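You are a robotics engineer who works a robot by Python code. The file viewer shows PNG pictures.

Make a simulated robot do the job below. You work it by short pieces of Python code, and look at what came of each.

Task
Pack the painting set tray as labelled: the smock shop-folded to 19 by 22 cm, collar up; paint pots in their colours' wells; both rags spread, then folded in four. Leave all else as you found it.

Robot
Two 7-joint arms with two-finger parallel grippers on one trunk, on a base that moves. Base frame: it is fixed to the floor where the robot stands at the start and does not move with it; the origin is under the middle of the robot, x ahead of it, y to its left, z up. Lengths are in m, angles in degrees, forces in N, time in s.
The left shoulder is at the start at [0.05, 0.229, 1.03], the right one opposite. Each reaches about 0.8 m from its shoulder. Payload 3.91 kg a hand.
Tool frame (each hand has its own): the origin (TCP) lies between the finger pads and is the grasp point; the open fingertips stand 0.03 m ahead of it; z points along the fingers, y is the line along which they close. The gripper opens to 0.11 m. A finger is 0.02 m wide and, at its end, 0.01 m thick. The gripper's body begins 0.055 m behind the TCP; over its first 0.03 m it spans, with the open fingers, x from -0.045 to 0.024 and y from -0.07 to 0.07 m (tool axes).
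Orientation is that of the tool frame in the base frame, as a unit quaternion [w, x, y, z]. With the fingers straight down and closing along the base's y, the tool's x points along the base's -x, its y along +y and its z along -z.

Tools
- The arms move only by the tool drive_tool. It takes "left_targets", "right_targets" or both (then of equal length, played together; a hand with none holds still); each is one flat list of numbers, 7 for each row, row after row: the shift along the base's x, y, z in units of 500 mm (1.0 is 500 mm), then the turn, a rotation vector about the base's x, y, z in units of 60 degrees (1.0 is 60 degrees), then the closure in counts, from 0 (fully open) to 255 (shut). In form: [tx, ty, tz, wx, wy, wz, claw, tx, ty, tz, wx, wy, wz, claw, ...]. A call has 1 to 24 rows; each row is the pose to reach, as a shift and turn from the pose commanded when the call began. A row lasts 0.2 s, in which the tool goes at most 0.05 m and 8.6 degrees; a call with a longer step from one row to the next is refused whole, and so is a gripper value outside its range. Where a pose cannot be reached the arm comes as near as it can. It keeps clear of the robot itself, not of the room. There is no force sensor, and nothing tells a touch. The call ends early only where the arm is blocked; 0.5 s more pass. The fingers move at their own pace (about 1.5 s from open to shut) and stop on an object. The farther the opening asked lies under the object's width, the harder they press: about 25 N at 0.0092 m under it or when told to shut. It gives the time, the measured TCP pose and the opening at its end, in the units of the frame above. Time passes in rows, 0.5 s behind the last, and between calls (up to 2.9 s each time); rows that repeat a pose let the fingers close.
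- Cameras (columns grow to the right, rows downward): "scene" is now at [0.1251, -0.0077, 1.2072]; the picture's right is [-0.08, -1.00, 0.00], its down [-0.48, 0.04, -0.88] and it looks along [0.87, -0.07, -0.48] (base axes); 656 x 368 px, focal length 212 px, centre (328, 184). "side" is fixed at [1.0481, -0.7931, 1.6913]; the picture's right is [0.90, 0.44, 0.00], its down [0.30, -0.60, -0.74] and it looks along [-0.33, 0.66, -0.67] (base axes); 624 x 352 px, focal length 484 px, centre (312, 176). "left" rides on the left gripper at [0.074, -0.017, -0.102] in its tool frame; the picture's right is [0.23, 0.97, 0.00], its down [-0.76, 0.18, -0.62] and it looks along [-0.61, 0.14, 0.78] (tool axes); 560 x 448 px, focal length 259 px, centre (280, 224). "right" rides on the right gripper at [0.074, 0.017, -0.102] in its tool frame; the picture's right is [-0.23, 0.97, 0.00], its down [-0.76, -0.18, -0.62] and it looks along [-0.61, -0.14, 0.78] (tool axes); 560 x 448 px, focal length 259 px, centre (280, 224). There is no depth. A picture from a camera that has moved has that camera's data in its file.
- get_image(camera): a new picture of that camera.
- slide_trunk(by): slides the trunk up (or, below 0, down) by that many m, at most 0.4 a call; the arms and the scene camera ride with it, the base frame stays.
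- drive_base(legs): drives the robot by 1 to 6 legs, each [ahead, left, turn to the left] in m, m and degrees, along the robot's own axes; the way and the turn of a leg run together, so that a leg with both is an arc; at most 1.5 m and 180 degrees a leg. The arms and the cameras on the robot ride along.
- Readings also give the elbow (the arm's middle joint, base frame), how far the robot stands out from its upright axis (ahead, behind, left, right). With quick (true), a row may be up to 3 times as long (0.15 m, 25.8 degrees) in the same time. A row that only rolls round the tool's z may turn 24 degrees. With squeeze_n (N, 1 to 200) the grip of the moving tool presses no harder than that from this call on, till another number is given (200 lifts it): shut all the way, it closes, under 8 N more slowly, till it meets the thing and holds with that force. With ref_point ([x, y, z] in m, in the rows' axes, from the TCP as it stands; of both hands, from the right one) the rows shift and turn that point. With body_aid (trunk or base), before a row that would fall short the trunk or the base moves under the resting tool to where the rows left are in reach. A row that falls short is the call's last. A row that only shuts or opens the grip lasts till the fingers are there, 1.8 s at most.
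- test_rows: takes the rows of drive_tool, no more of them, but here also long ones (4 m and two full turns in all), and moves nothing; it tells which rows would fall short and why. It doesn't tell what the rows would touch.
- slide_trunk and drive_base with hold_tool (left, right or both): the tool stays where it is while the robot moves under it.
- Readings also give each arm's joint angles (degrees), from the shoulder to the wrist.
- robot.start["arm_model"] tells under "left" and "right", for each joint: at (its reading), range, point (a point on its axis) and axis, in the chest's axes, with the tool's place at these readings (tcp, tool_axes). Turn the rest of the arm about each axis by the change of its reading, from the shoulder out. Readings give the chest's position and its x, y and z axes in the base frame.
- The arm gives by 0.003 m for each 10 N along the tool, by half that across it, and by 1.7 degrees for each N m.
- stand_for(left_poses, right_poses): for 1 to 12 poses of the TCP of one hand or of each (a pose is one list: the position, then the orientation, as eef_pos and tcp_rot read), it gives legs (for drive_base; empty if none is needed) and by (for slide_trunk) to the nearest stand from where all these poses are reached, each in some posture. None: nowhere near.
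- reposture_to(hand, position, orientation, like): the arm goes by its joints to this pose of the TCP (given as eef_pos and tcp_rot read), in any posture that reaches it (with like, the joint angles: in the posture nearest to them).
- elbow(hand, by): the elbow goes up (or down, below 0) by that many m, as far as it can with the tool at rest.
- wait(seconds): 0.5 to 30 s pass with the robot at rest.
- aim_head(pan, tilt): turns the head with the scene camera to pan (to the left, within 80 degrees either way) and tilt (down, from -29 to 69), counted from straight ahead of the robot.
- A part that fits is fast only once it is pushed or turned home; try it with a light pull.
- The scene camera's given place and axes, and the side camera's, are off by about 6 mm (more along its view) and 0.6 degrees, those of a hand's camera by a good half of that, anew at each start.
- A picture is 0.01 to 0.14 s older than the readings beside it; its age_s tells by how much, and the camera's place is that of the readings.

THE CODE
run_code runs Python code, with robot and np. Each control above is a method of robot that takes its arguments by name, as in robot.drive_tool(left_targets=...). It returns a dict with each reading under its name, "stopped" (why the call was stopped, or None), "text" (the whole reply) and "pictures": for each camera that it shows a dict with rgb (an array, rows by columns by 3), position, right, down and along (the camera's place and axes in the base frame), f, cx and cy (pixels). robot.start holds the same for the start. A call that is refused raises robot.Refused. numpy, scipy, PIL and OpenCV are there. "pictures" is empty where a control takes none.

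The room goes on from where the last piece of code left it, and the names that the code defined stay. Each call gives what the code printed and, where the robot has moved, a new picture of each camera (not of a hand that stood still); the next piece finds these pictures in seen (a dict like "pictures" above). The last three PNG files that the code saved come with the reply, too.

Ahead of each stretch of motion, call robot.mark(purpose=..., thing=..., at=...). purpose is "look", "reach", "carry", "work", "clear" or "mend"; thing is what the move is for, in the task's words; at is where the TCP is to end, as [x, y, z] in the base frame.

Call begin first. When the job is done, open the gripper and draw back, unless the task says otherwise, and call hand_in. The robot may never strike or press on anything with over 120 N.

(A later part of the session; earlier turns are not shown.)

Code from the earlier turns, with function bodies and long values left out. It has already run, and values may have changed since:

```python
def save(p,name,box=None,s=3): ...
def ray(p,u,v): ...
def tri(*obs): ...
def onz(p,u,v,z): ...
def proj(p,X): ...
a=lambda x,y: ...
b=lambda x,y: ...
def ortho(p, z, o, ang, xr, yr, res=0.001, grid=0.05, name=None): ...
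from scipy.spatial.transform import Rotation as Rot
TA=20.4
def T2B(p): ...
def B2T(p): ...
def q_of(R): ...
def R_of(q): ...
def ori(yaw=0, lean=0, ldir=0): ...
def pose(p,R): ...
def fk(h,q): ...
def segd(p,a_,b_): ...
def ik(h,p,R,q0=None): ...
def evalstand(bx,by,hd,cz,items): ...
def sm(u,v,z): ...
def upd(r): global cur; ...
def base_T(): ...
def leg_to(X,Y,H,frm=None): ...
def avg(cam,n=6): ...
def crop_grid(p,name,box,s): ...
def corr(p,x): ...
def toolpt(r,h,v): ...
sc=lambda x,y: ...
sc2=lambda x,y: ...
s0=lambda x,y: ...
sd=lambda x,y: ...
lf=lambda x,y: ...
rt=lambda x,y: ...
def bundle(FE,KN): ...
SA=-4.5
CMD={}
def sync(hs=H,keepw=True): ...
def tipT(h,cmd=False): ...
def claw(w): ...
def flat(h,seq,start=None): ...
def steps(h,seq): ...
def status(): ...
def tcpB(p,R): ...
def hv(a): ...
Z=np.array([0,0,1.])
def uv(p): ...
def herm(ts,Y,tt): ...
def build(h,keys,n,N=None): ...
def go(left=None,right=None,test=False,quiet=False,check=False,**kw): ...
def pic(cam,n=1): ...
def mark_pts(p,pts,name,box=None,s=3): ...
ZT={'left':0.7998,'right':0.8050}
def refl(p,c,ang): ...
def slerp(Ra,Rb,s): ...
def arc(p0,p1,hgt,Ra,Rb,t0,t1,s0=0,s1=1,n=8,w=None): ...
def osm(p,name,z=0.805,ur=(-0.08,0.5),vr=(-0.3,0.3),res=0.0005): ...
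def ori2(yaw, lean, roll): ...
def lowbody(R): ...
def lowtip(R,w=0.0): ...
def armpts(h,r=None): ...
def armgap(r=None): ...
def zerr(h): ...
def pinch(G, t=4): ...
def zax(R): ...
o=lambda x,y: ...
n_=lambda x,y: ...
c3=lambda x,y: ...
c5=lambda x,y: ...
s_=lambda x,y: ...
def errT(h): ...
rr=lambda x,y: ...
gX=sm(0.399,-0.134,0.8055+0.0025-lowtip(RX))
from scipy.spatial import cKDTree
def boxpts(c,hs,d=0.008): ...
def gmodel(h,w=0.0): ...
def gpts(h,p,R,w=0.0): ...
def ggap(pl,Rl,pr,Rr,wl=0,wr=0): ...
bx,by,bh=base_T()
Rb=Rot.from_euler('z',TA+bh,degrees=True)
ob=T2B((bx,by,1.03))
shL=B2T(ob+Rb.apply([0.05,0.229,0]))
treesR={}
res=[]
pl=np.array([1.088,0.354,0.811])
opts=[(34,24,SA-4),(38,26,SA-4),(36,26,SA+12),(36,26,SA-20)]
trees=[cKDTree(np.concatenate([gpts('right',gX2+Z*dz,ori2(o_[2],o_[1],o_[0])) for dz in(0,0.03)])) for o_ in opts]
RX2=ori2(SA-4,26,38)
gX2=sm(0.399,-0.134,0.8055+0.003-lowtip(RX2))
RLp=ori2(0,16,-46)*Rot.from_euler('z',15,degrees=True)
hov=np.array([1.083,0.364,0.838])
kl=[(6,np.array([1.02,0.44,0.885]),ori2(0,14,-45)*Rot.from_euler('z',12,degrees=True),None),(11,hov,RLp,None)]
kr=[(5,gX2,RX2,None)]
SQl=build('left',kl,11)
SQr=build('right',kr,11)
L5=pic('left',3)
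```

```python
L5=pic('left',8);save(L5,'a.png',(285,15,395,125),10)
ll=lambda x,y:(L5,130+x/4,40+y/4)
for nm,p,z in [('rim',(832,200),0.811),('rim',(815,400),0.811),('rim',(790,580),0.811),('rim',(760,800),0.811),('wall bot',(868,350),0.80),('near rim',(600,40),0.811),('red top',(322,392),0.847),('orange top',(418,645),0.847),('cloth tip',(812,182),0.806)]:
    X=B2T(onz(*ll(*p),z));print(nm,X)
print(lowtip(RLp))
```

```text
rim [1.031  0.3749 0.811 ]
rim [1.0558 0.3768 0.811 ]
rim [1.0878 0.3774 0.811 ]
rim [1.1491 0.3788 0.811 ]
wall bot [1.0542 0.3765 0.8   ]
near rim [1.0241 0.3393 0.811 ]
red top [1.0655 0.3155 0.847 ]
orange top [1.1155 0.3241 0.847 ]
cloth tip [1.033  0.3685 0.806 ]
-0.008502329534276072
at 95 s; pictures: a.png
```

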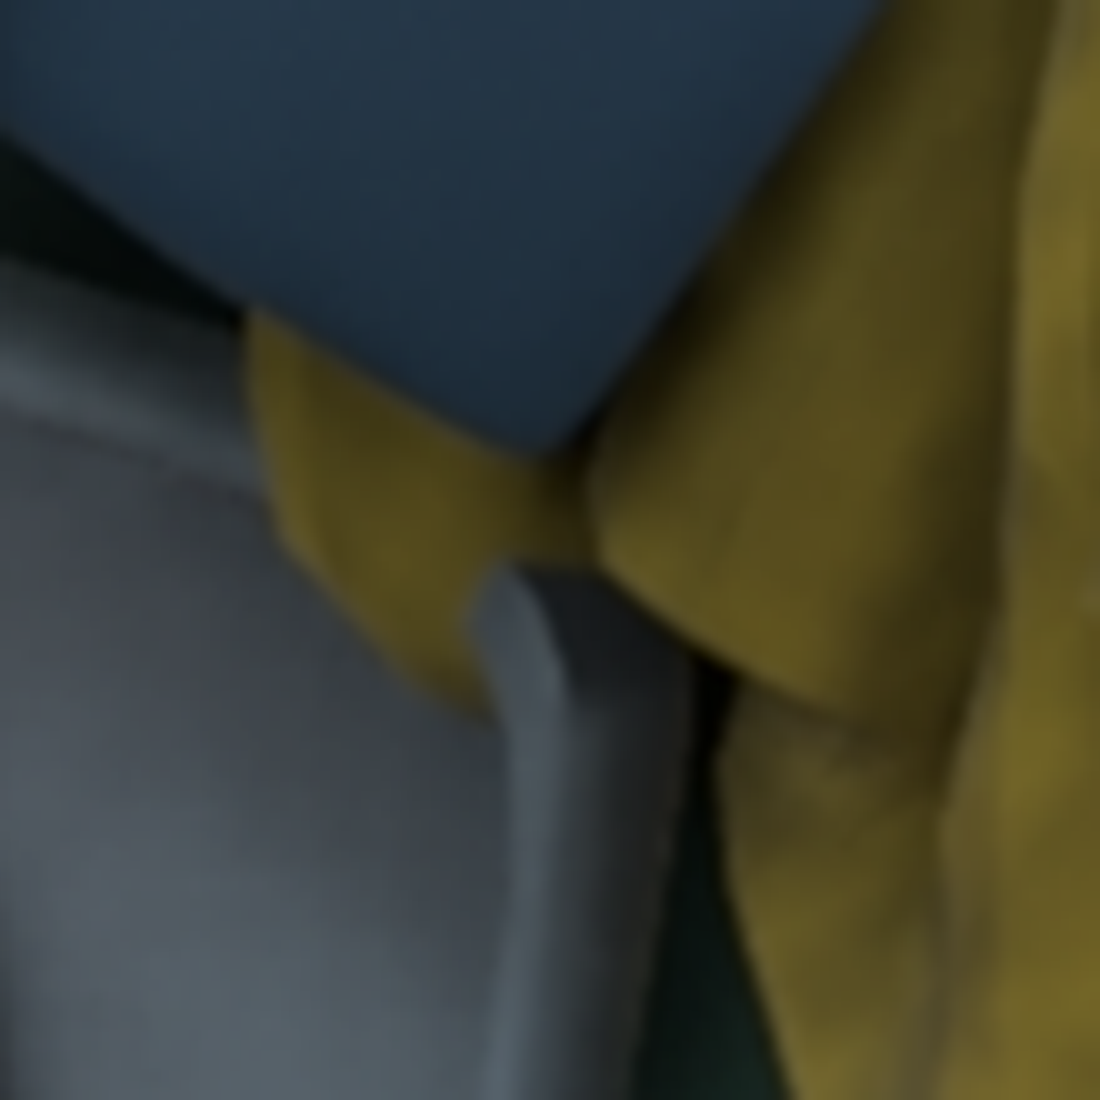

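```python
pp=np.array([1.080,0.3575,0.8105])
r=go([(3,pp+[0,0.001,0.006],None,None),(5,pp-Z*0.003,None,None)],None,check=True)
zc=tipT('left')[2];print('contact',zc)
if zerr('left')>0.0012:
    pp[2]=zc
    r=go([(6,pp-Z*0.006,None,None)],[(6,gX2+Z*0.026+[0.002,-0.002,0],None,None)],check=True)
L5=pic('left',3);save(L5,'a.png',(230,0,430,170),6)
```

```text
rows 5
left tip [1.08   0.3584 0.8111] err [0.     0.0008 0.0036] 0.2 w 0.0 [74.6, 18.6, -65.9, 42.2, 98.9, -54.3, 13.4] elb z 0.958
right tip [1.003  0.371  0.8171] err [-0.0003 -0.0005  0.0006] 0.1 w 0.0025 [78.6, 10.6, -80.9, 63.5, -100.0, 46.4, -123.7] elb z 0.971
contact 0.8110552285544774
rows 6
left tip [1.0804 0.3583 0.814 ] err [0.0003 0.001  0.0087] 0.5 w 0.0 [74.6, 18.8, -65.6, 42.5, 99.0, -54.2, 13.5] elb z 0.958
right tip [1.0048 0.3696 0.8392] err [-0.0002  0.0002 -0.0031] 0.7 w 0.003 [80.9, 10.3, -80.0, 63.0, -98.4, 49.2, -123.9] elb z 0.9843
at 98 s; pictures: scene, right, left, side, a.png
```

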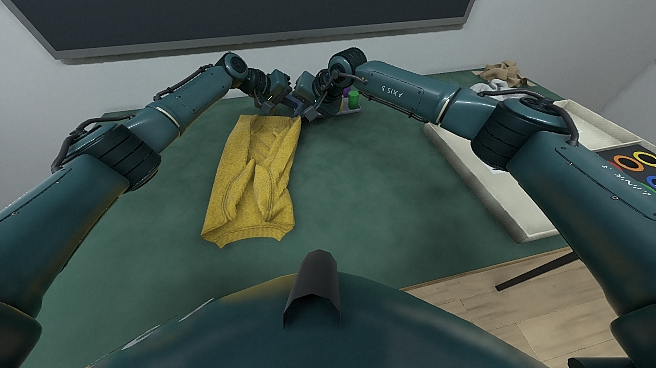

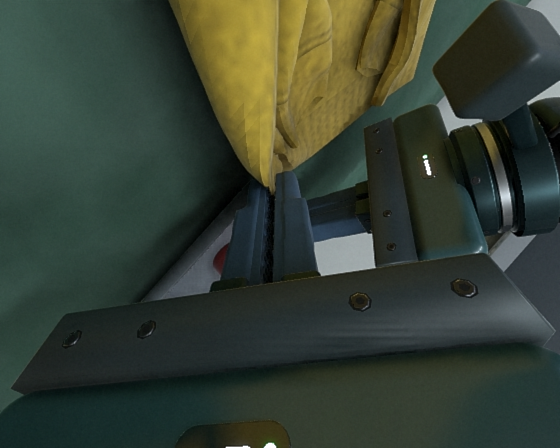

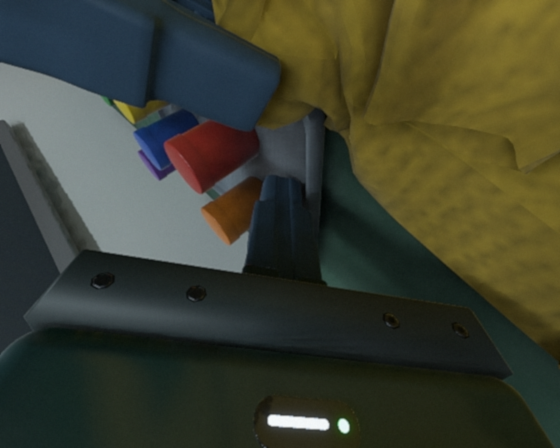

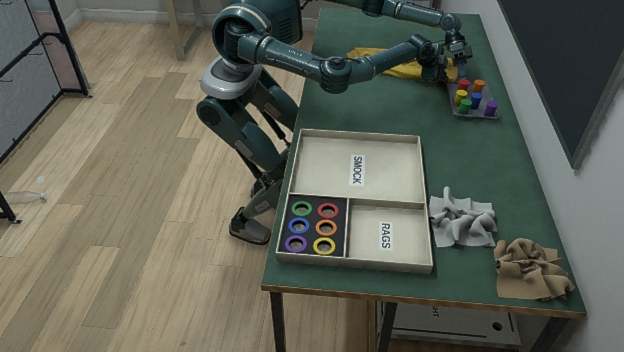

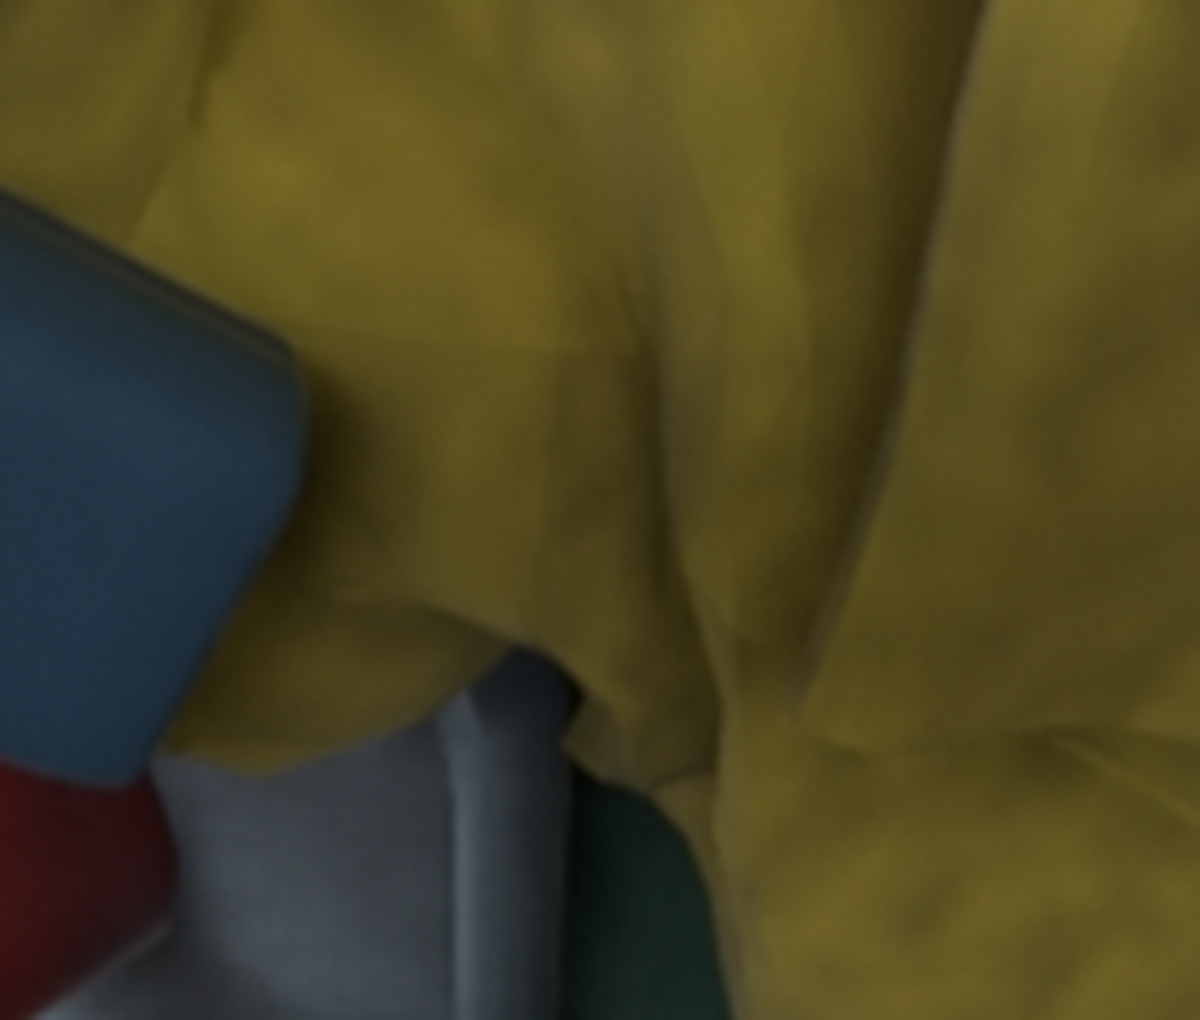

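```python
r=go([(5,pp-Z*0.0105,None,None)],[(5,gX2+Z*0.032+[0.003,-0.003,0],None,None)])
L5=pic('left',3);save(L5,'a.png',(230,0,430,170),6)
```

```text
rows 5
left tip [1.0803 0.3583 0.8151] err [0.0002 0.0011 0.0142] 0.9 w 0.0 [74.5, 18.8, -65.3, 42.5, 99.2, -54.1, 13.2] elb z 0.957
right tip [1.0056 0.3689 0.8447] err [-0.0004  0.0005 -0.0036] 0.8 w 0.0032 [81.4, 10.2, -79.7, 62.6, -98.0, 49.8, -124.1] elb z 0.9859
at 103 s; pictures: scene, right, side, a.png
```

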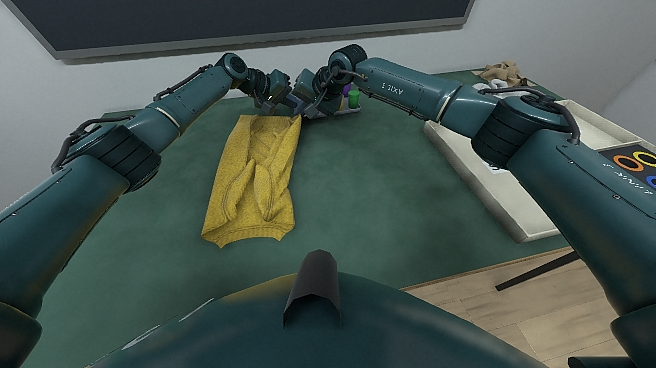

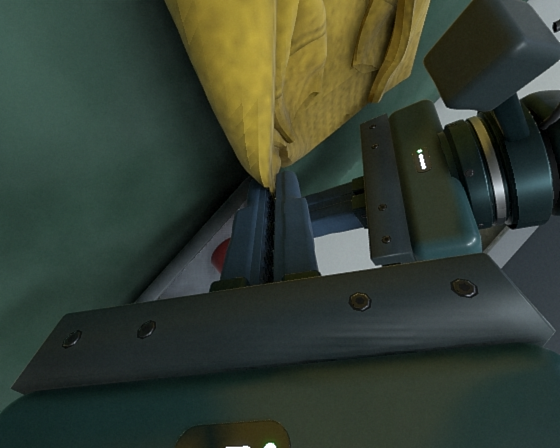

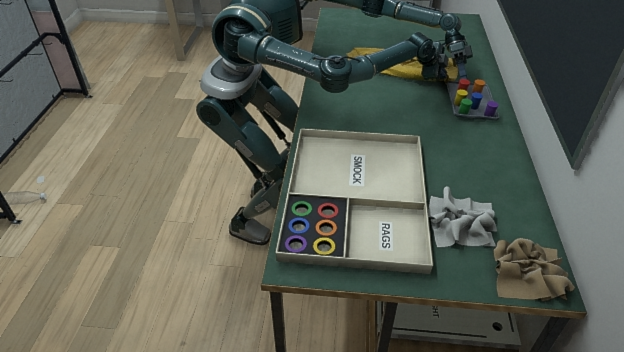

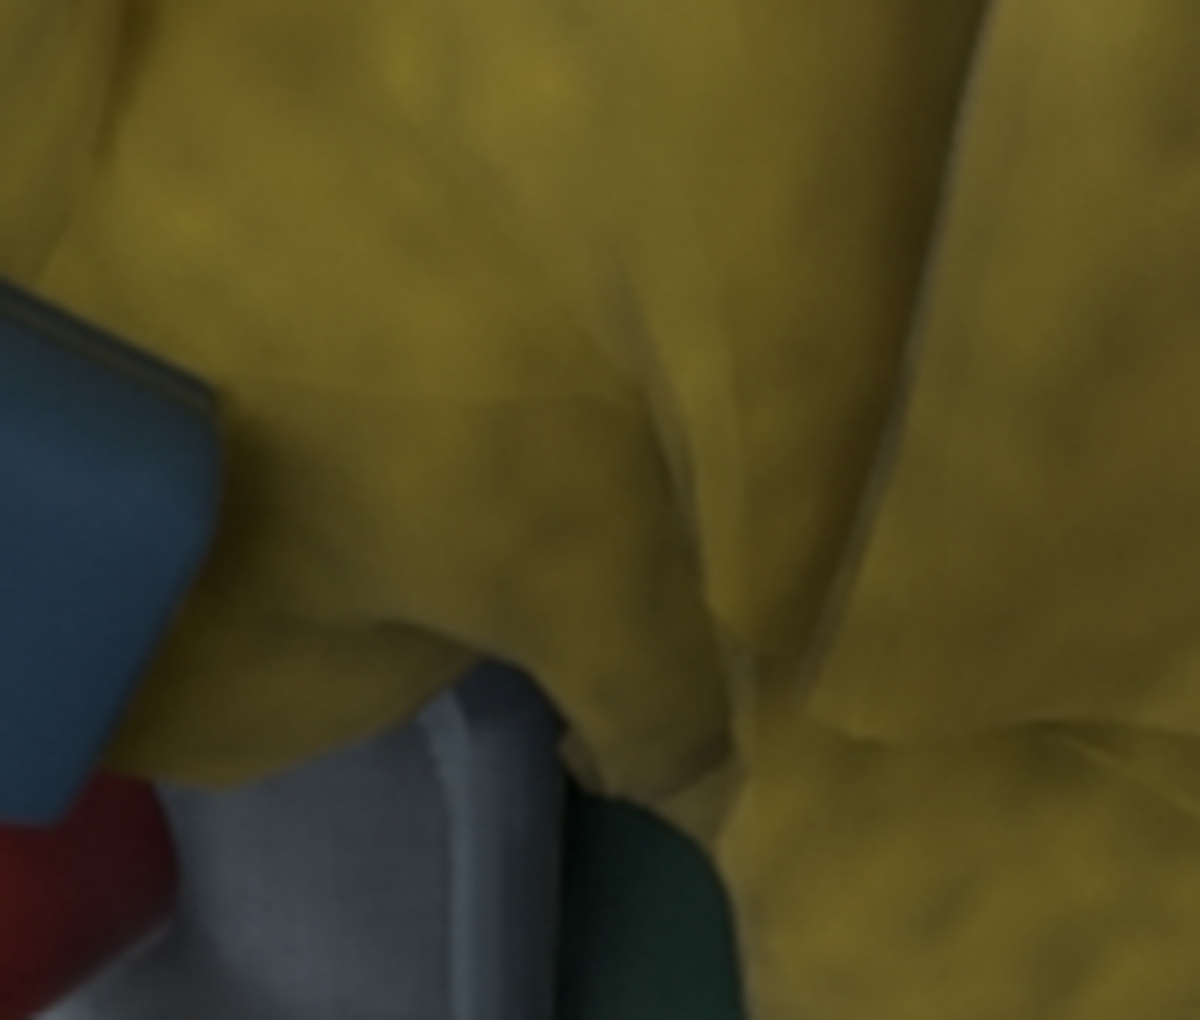

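```python
S_=np.array([1.022,0.369,0.817])
pts=[S_+d for d in ([-0.013,-0.013,0.016],[0.0,-0.019,0.013],[0.014,-0.012,0.014],[0.018,-0.011,0.024])]
for p_ in pts:
    G=gpts('right',p_,RX2)
    pots=np.array([[1.0655,0.32],[1.046,0.245],[1.058,0.186]])
    print(round(ggap(pp,RLp,p_,RX2),3),[round(float(np.where(G[:,2]<0.857,np.linalg.norm(G[:,:2]-q_,axis=1)-0.017,1).min()),3) for q_ in pots])
```

```text
0.04 [0.039, 0.064, 0.1]
0.03 [0.024, 0.042, 0.079]
0.015 [0.017, 0.038, 0.081]
0.014 [0.015, 0.058, 0.102]
at 103 s; pictures: none, as the robot has not moved
```

```python
r=go([(3,pp-Z*0.007,None,None)],[(3,pts[0],None,None),(6,pts[1],None,None),(9,pts[2],None,None),(12,pts[3],None,None)])
L5=pic('left',3);save(L5,'a.png',(200,0,430,200),5);save(pic('side',3),'b.png',(400,30,510,130),10)
```

```text
rows 12
left tip [1.0816 0.3581 0.8124] err [0.0014 0.0008 0.0081] 0.8 w 0.0 [74.4, 18.6, -65.4, 42.3, 98.8, -53.7, 13.2] elb z 0.9571
right tip [1.0378 0.3577 0.8368] err [-0.0018 -0.0002 -0.0038] 0.9 w 0.0027 [80.9, 4.7, -77.1, 48.3, -92.8, 50.2, -136.4] elb z 0.9841
at 109 s; pictures: scene, right, side, a.png, b.png
```

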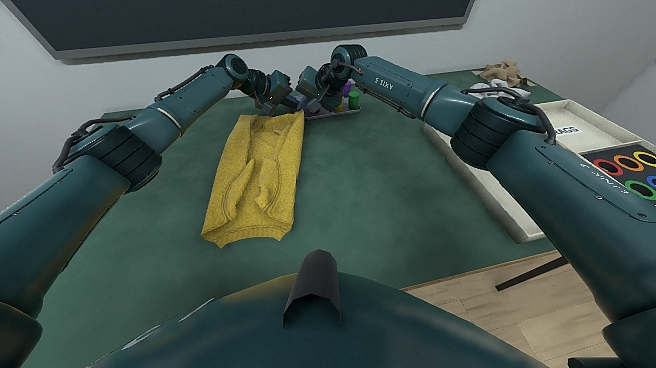

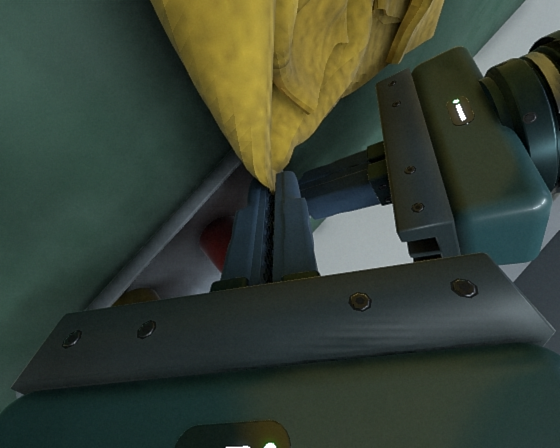

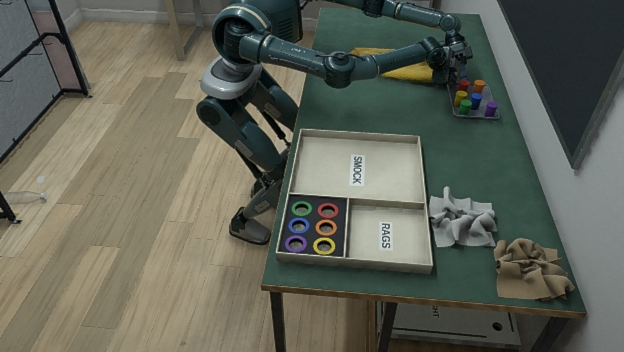

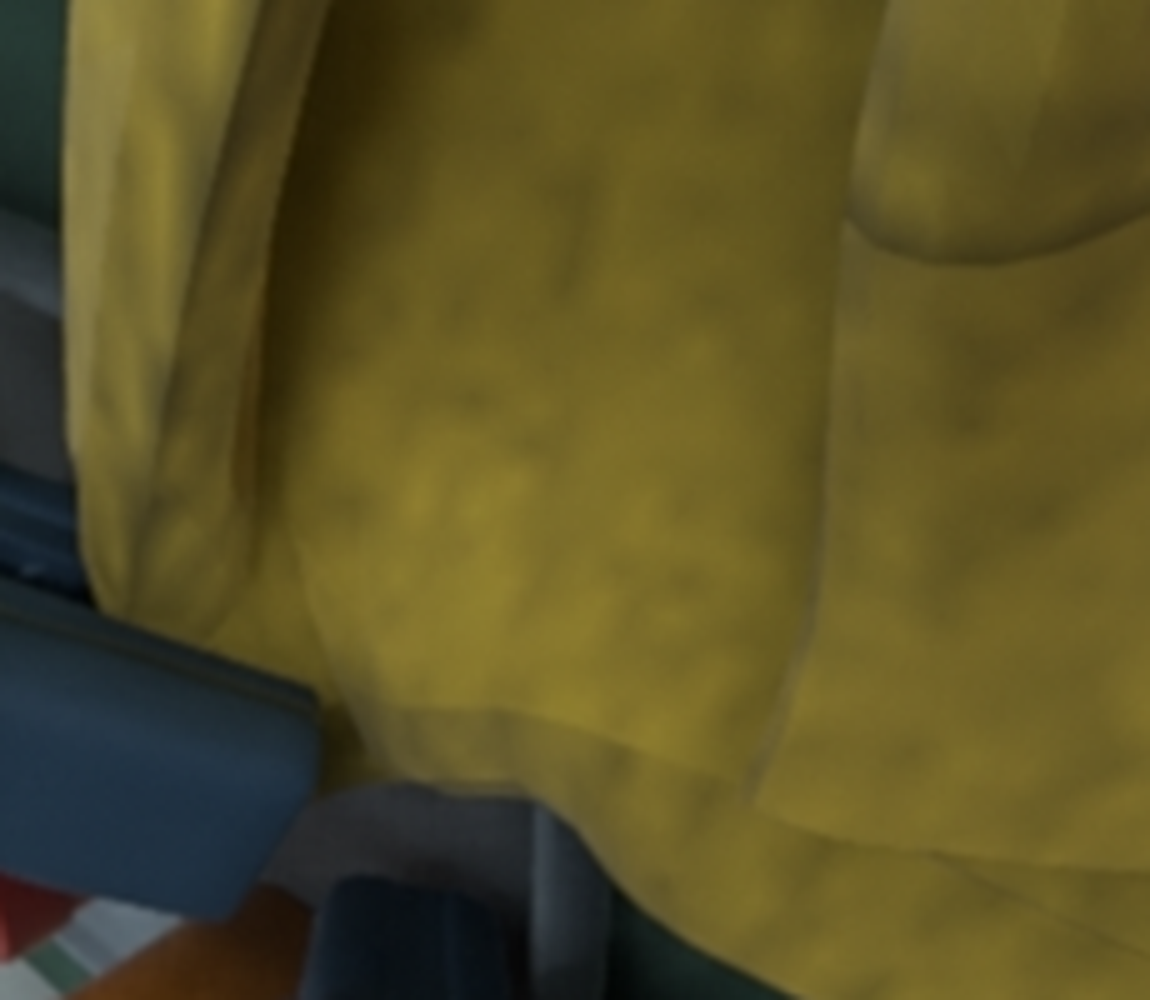

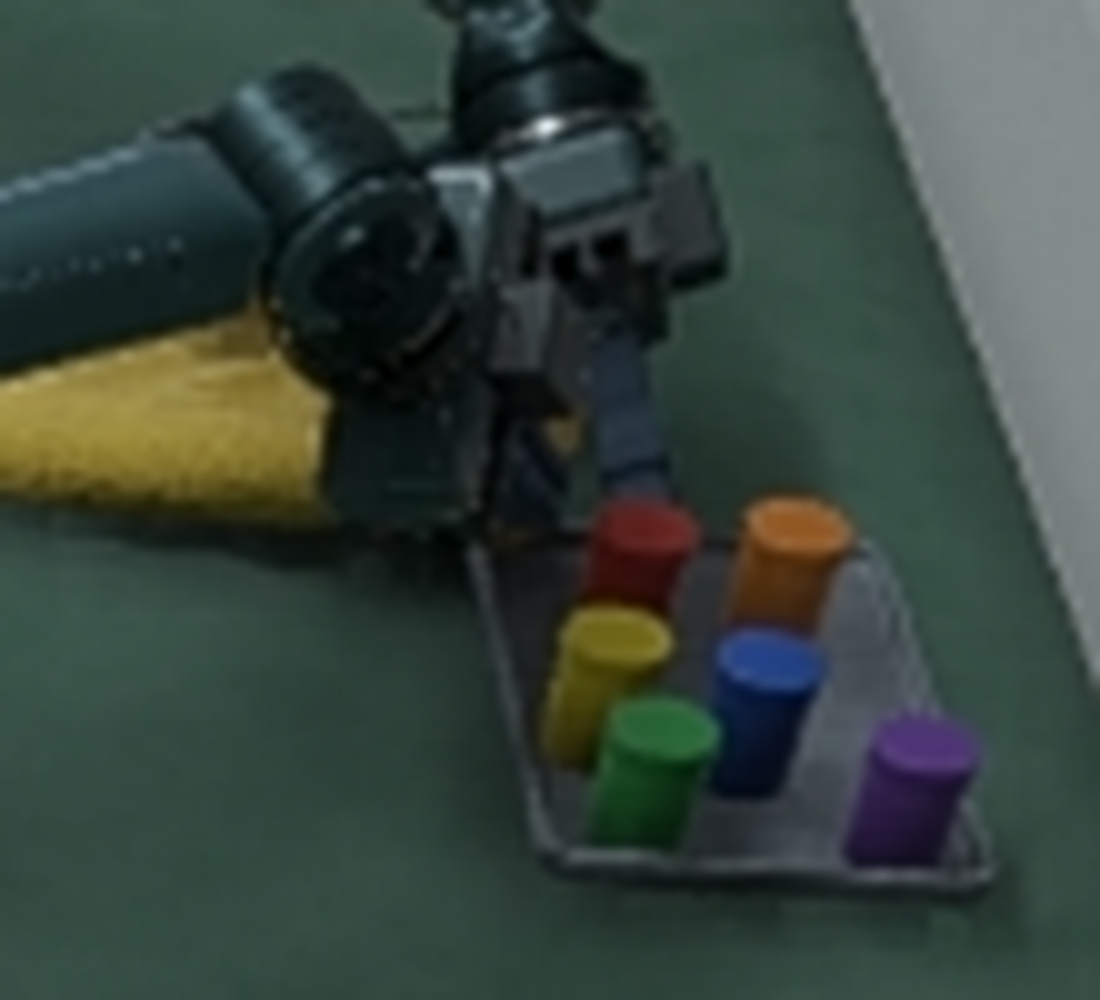

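```python
RY=ori2(SA,44,18)
pY=S_+[-0.022,-0.001,0.006]
print(lowbody(RY),lowtip(RY),ggap(pp,RLp,pY,RY))
kr=[(3,S_+[0.002,-0.010,0.014],ori2(SA-4,28,36),None),(8,pY,ori2(SA-2,40,24),None),(10,pY+[-0.007,0,0],RY,None),(14,pY+[-0.016,0,0],RY,None)]
SQr=build('right',kr,14)
print([round(ggap(pp,RLp,B2T(b_[0]+b_[1].apply([0,0,.03])),b_[1]),3) for b_ in SQr])
r=go(None,kr,check=True)
L5=pic('left',3);save(L5,'a.png',(230,0,430,170),6);save(pic('side',3),'b.png',(400,30,510,130),10)
```

```text
0.009885967217785133 -0.008418070283415598 0.008898835381411872
[np.float64(0.016), np.float64(0.02), np.float64(0.025), np.float64(0.027), np.float64(0.025), np.float64(0.023), np.float64(0.018), np.float64(0.014), np.float64(0.012), np.float64(0.012), np.float64(0.014), np.float64(0.016), np.float64(0.017), np.float64(0.018)]
rows 14
left tip [1.0788 0.3565 0.8108] err [-0.0012 -0.0008  0.0066] 0.5 w 0.0 [74.3, 18.6, -65.5, 42.5, 98.9, -54.1, 13.4] elb z 0.956
right tip [0.9866 0.3663 0.8223] err [ 0.0025 -0.0017 -0.0007] 0.3 w 0.0025 [85.3, 10.1, -93.9, 79.1, -132.9, 54.1, -95.7] elb z 1.002
at 116 s; pictures: scene, right, side, a.png, b.png
```

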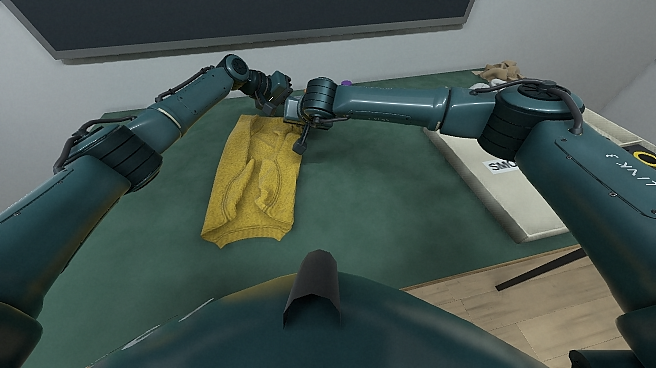

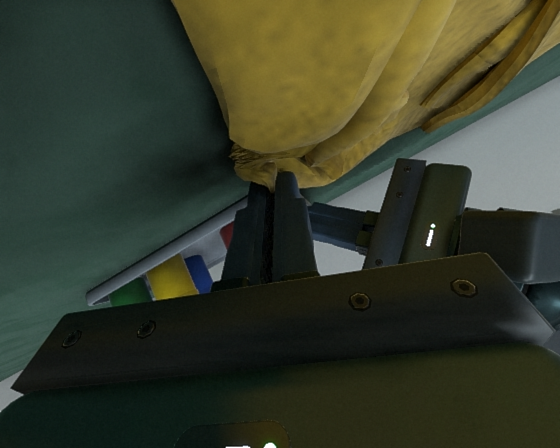

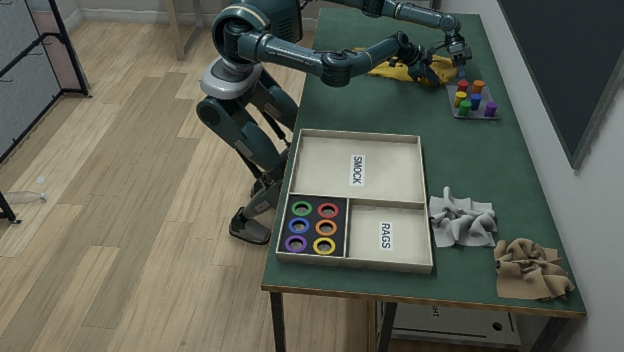

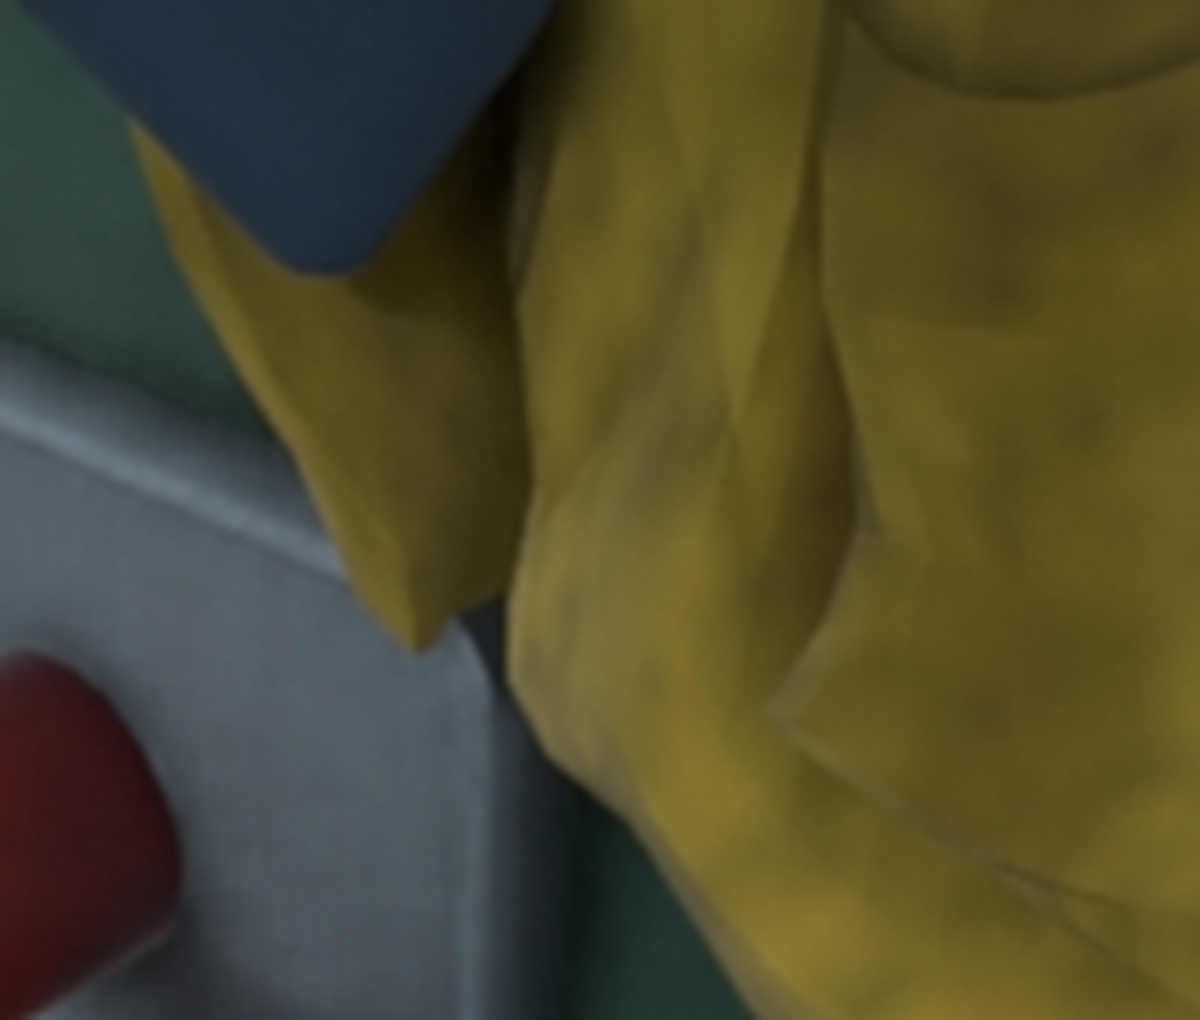

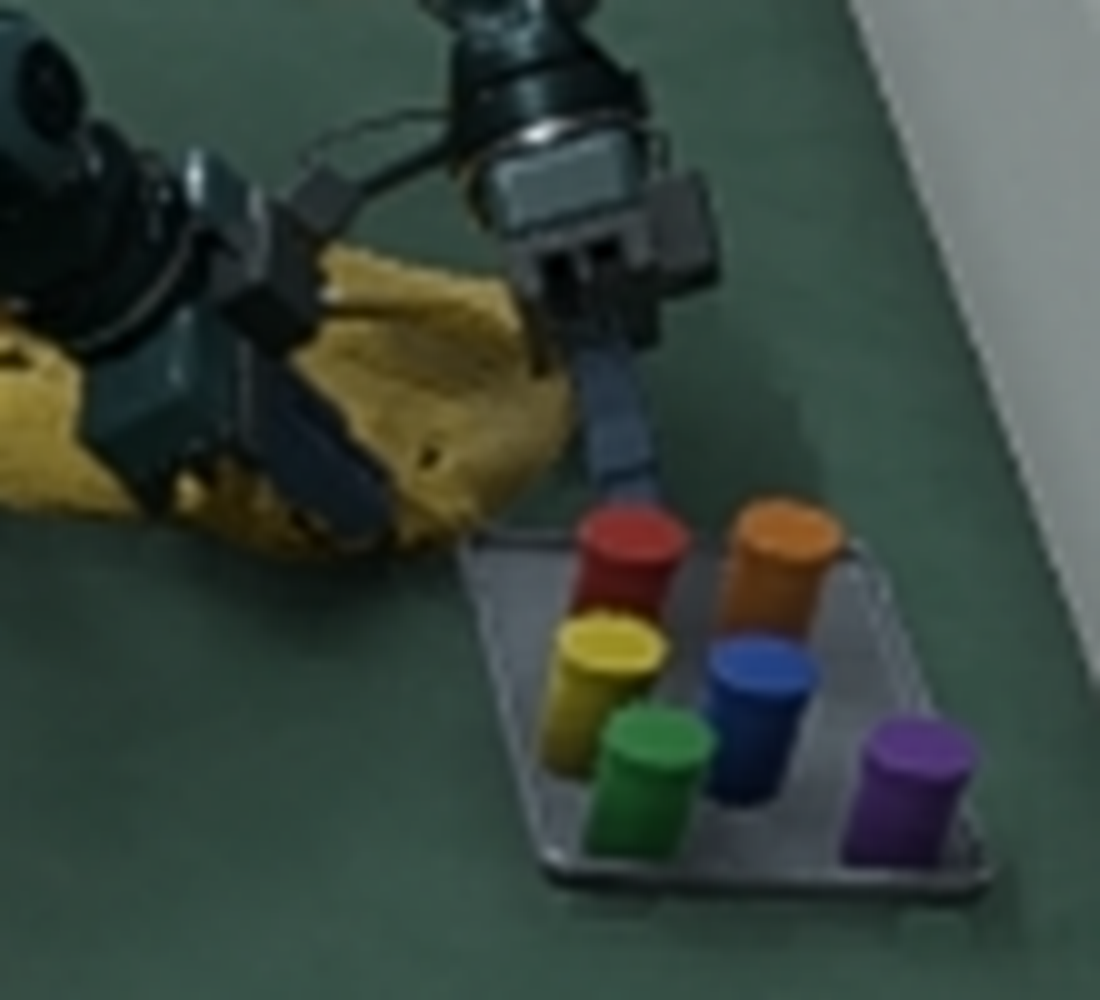

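```python
r=go(None,[(5,pY+[-0.025,0.001,0],RY,None)])
L5=pic('left',3);save(L5,'a.png',(230,0,430,170),5)
```

```text
rows 5
left tip [1.0779 0.3561 0.8105] err [-0.002  -0.0013  0.0063] 0.5 w 0.0 [74.2, 18.5, -65.5, 42.3, 99.0, -54.2, 13.2] elb z 0.9559
right tip [0.9742 0.3691 0.8238] err [-0.0008 -0.      0.0008] 0.3 w 0.0025 [85.3, 11.2, -93.9, 82.4, -133.6, 55.4, -94.0] elb z 1.0029
at 118 s; pictures: scene, right, side, a.png
```

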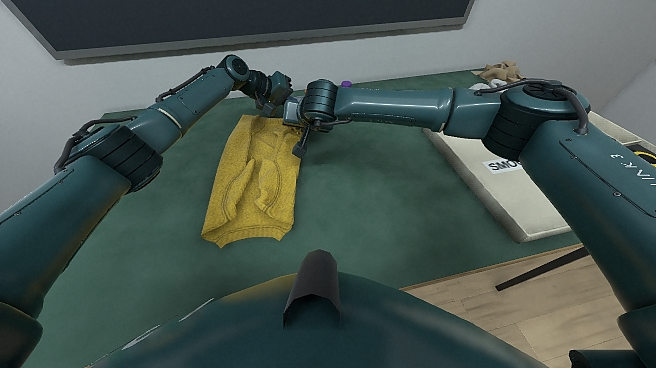

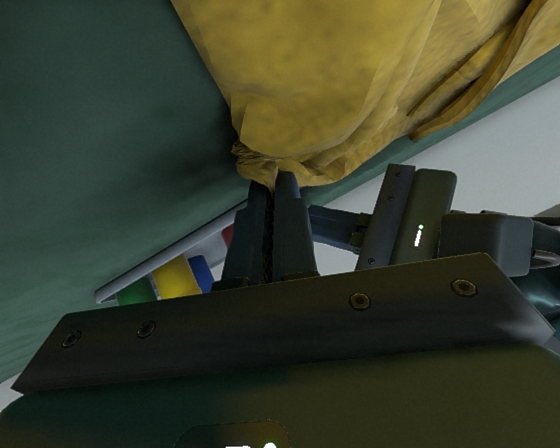

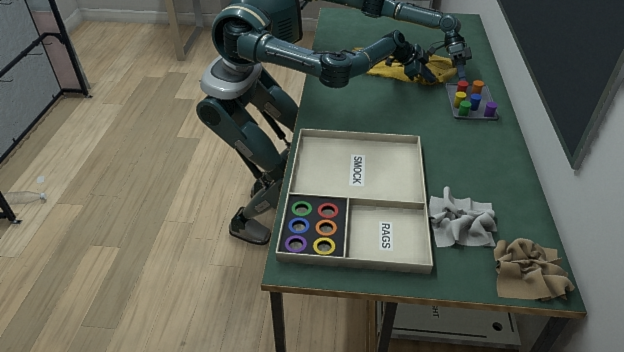

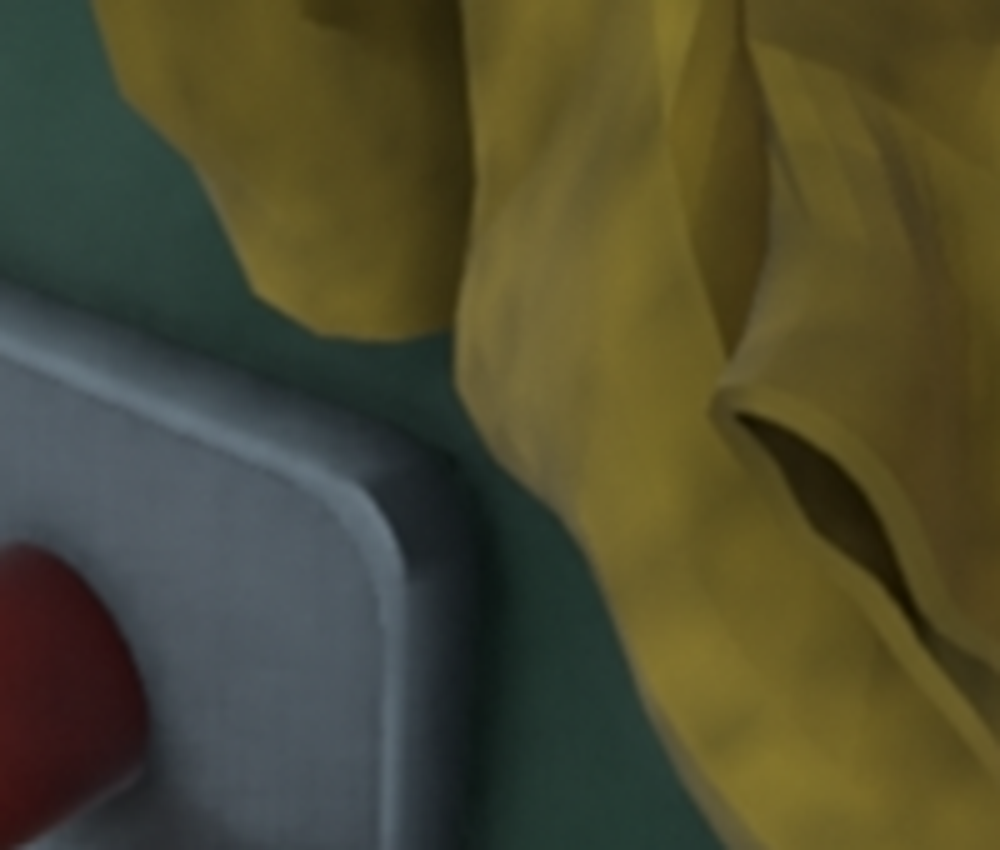

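```python
robot.mark(purpose='clear',thing='pot dish',at=tcpB(np.array([0.93,0.66,0.93]),ori2(SA,12,-20)))
kl=[(2,pp+Z*0.004,None,None),(5,pp+[-0.006,0.03,0.05],None,None),(12,np.array([0.93,0.66,0.93]),ori2(SA,12,-20),0.04)]
r=go(kl,None,check=True)
C6=pic('scene',4);osm(C6,'a.png',ur=(-0.05,0.55));save(pic('side',3),'b.png',(330,25,510,130),8)
```

```text
rows 14
left tip [0.9293 0.66   0.9301] err [-0.0008 -0.      0.0001] 0.2 w 0.0405 [86.8, 67.5, -67.2, 90.5, 99.5, -89.1, 34.0] elb z 1.031
right tip [0.975  0.369  0.8232] err [ 0.0001 -0.0001  0.0002] 0.3 w 0.0025 [85.2, 11.1, -93.9, 82.4, -133.7, 55.4, -94.0] elb z 1.0031
at 121 s; pictures: scene, left, side, a.png, b.png
```

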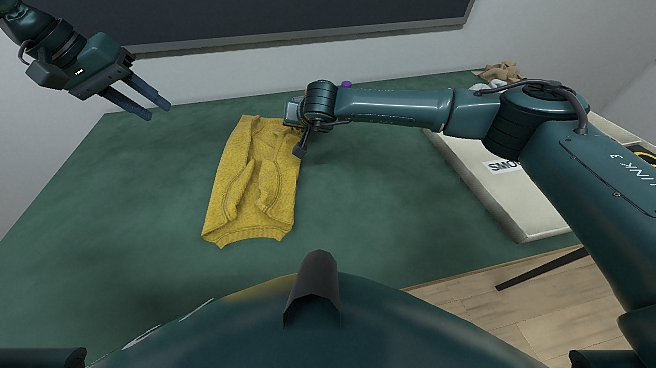

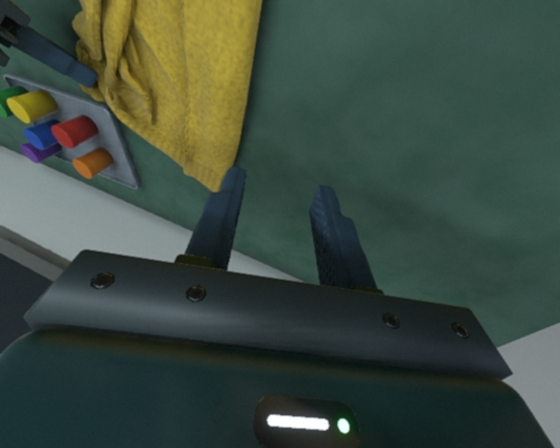

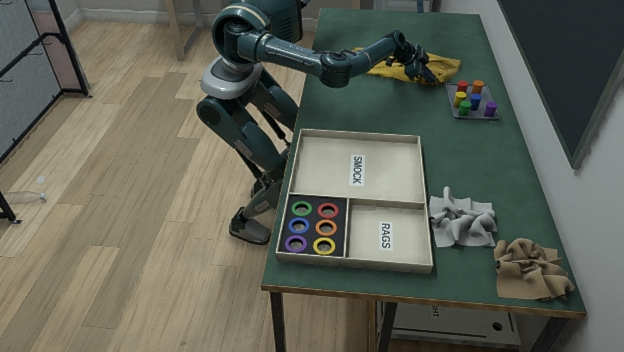

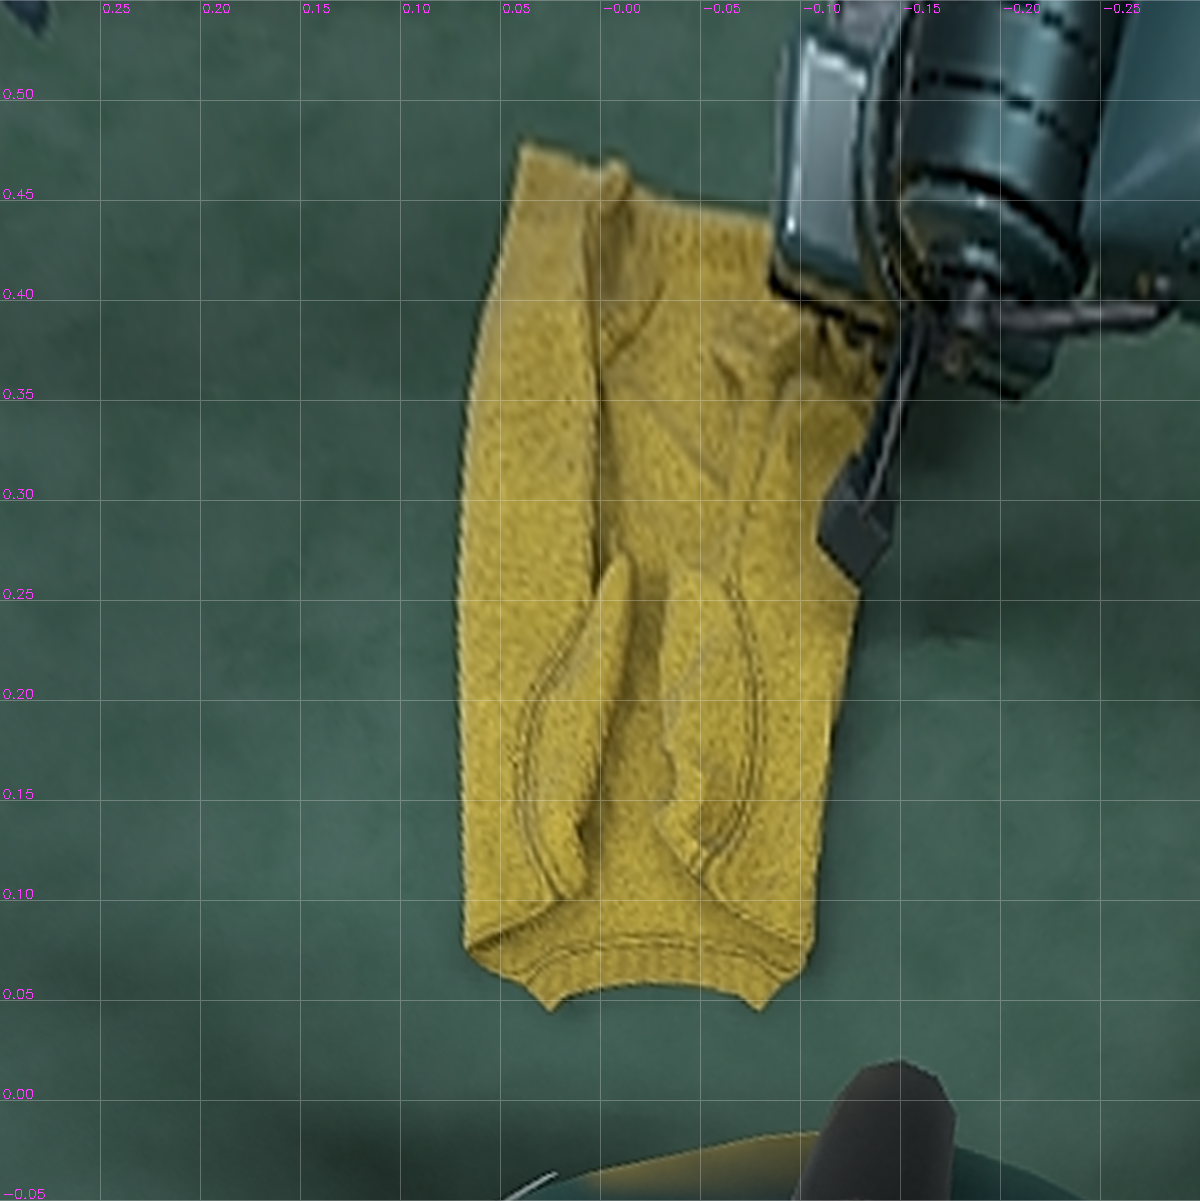

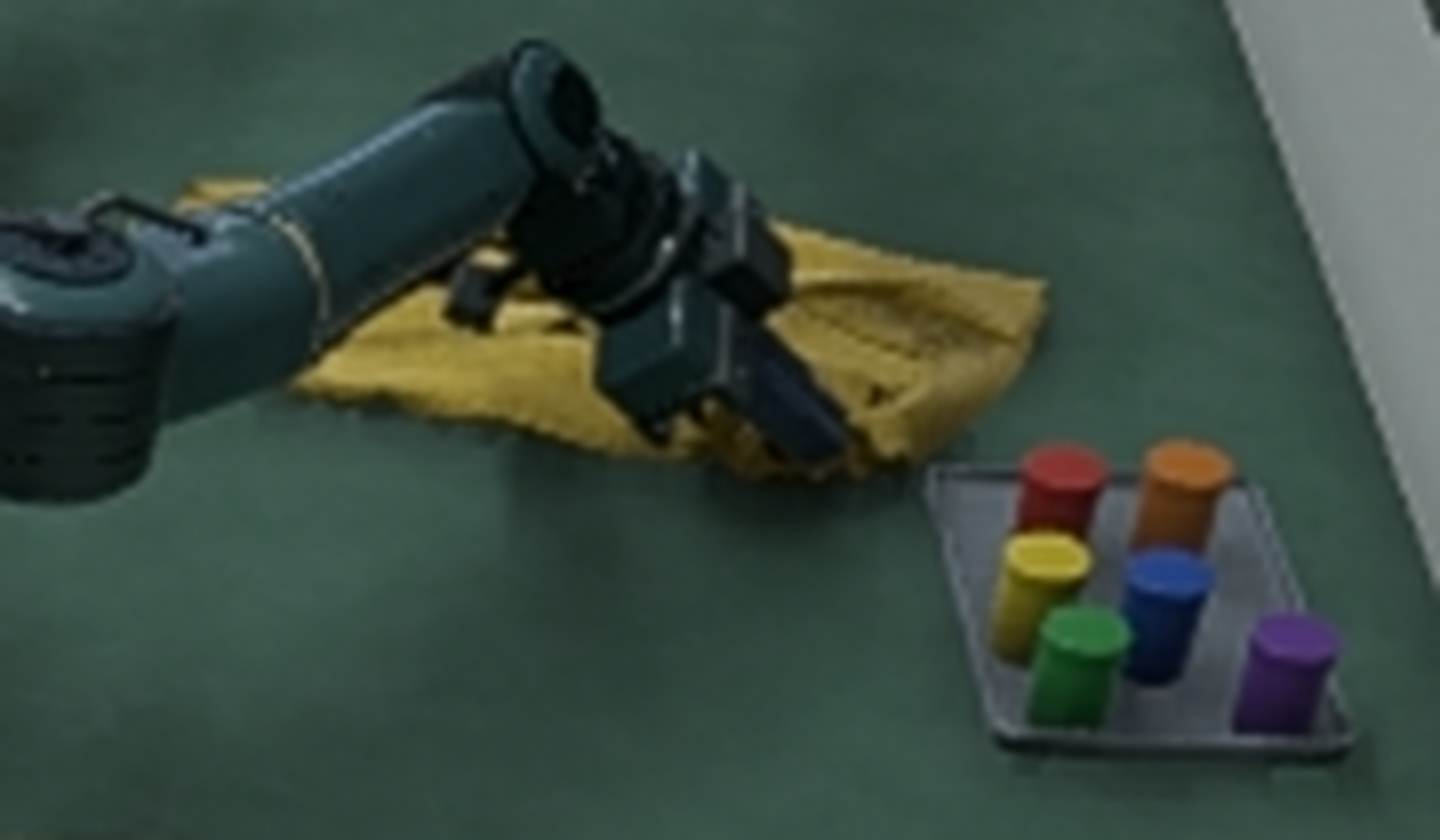

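```python
robot.mark(purpose='reach',thing='smock hem',at=tcpB(sm(0.443,0.044,0.803),ori2(SA-10,30,0)))
cr=list(CMD['right'])
r=upd(robot.drive_base(legs=[leg_to(0.36,0.54,-4.5)],hold_tool='right'));print(base_T())
sync();status()
RhL=ori2(SA-10,28,0)
gL=sm(0.443,0.044,ZT['left']-0.0015-lowtip(RhL))
kl=[(8,gL+[-0.02,0.025,0.05],RhL,0.04),(11,gL+Z*0.018,RhL,0.04)]
r=go(kl,None,check=True)
L5=pic('left',2);save(L5,'a.png',(100,20,460,290),3);osm(pic('scene',2),'b.png',ur=(-0.05,0.55));
```

```text
[ 0.359   0.5398 -4.4   ]
left tip [0.8956 0.8494 0.93  ] err [0. 0. 0.] 0.0 w 0.0405 [86.9, 67.3, -67.3, 90.1, 99.5, -89.2, 33.9] elb z 1.0309
right tip [0.9753 0.3698 0.8232] err [0. 0. 0.] 0.0 w 0.0025 [85.6, 39.8, -94.3, 97.6, -131.7, 50.8, -99.2] elb z 1.0099
rows 12
left tip [1.0606 0.5463 0.8202] err [-0.0006  0.0007 -0.0003] 0.2 w 0.0405 [84.2, 9.6, -80.5, 51.3, 65.2, -69.2, 33.4] elb z 1.0019
right tip [0.9753 0.3701 0.8234] err [0.     0.0003 0.0002] 0.1 w 0.0025 [85.6, 39.8, -94.3, 97.6, -131.7, 50.8, -99.2] elb z 1.0099
at 127 s; pictures: scene, left, side, a.png, b.png
```

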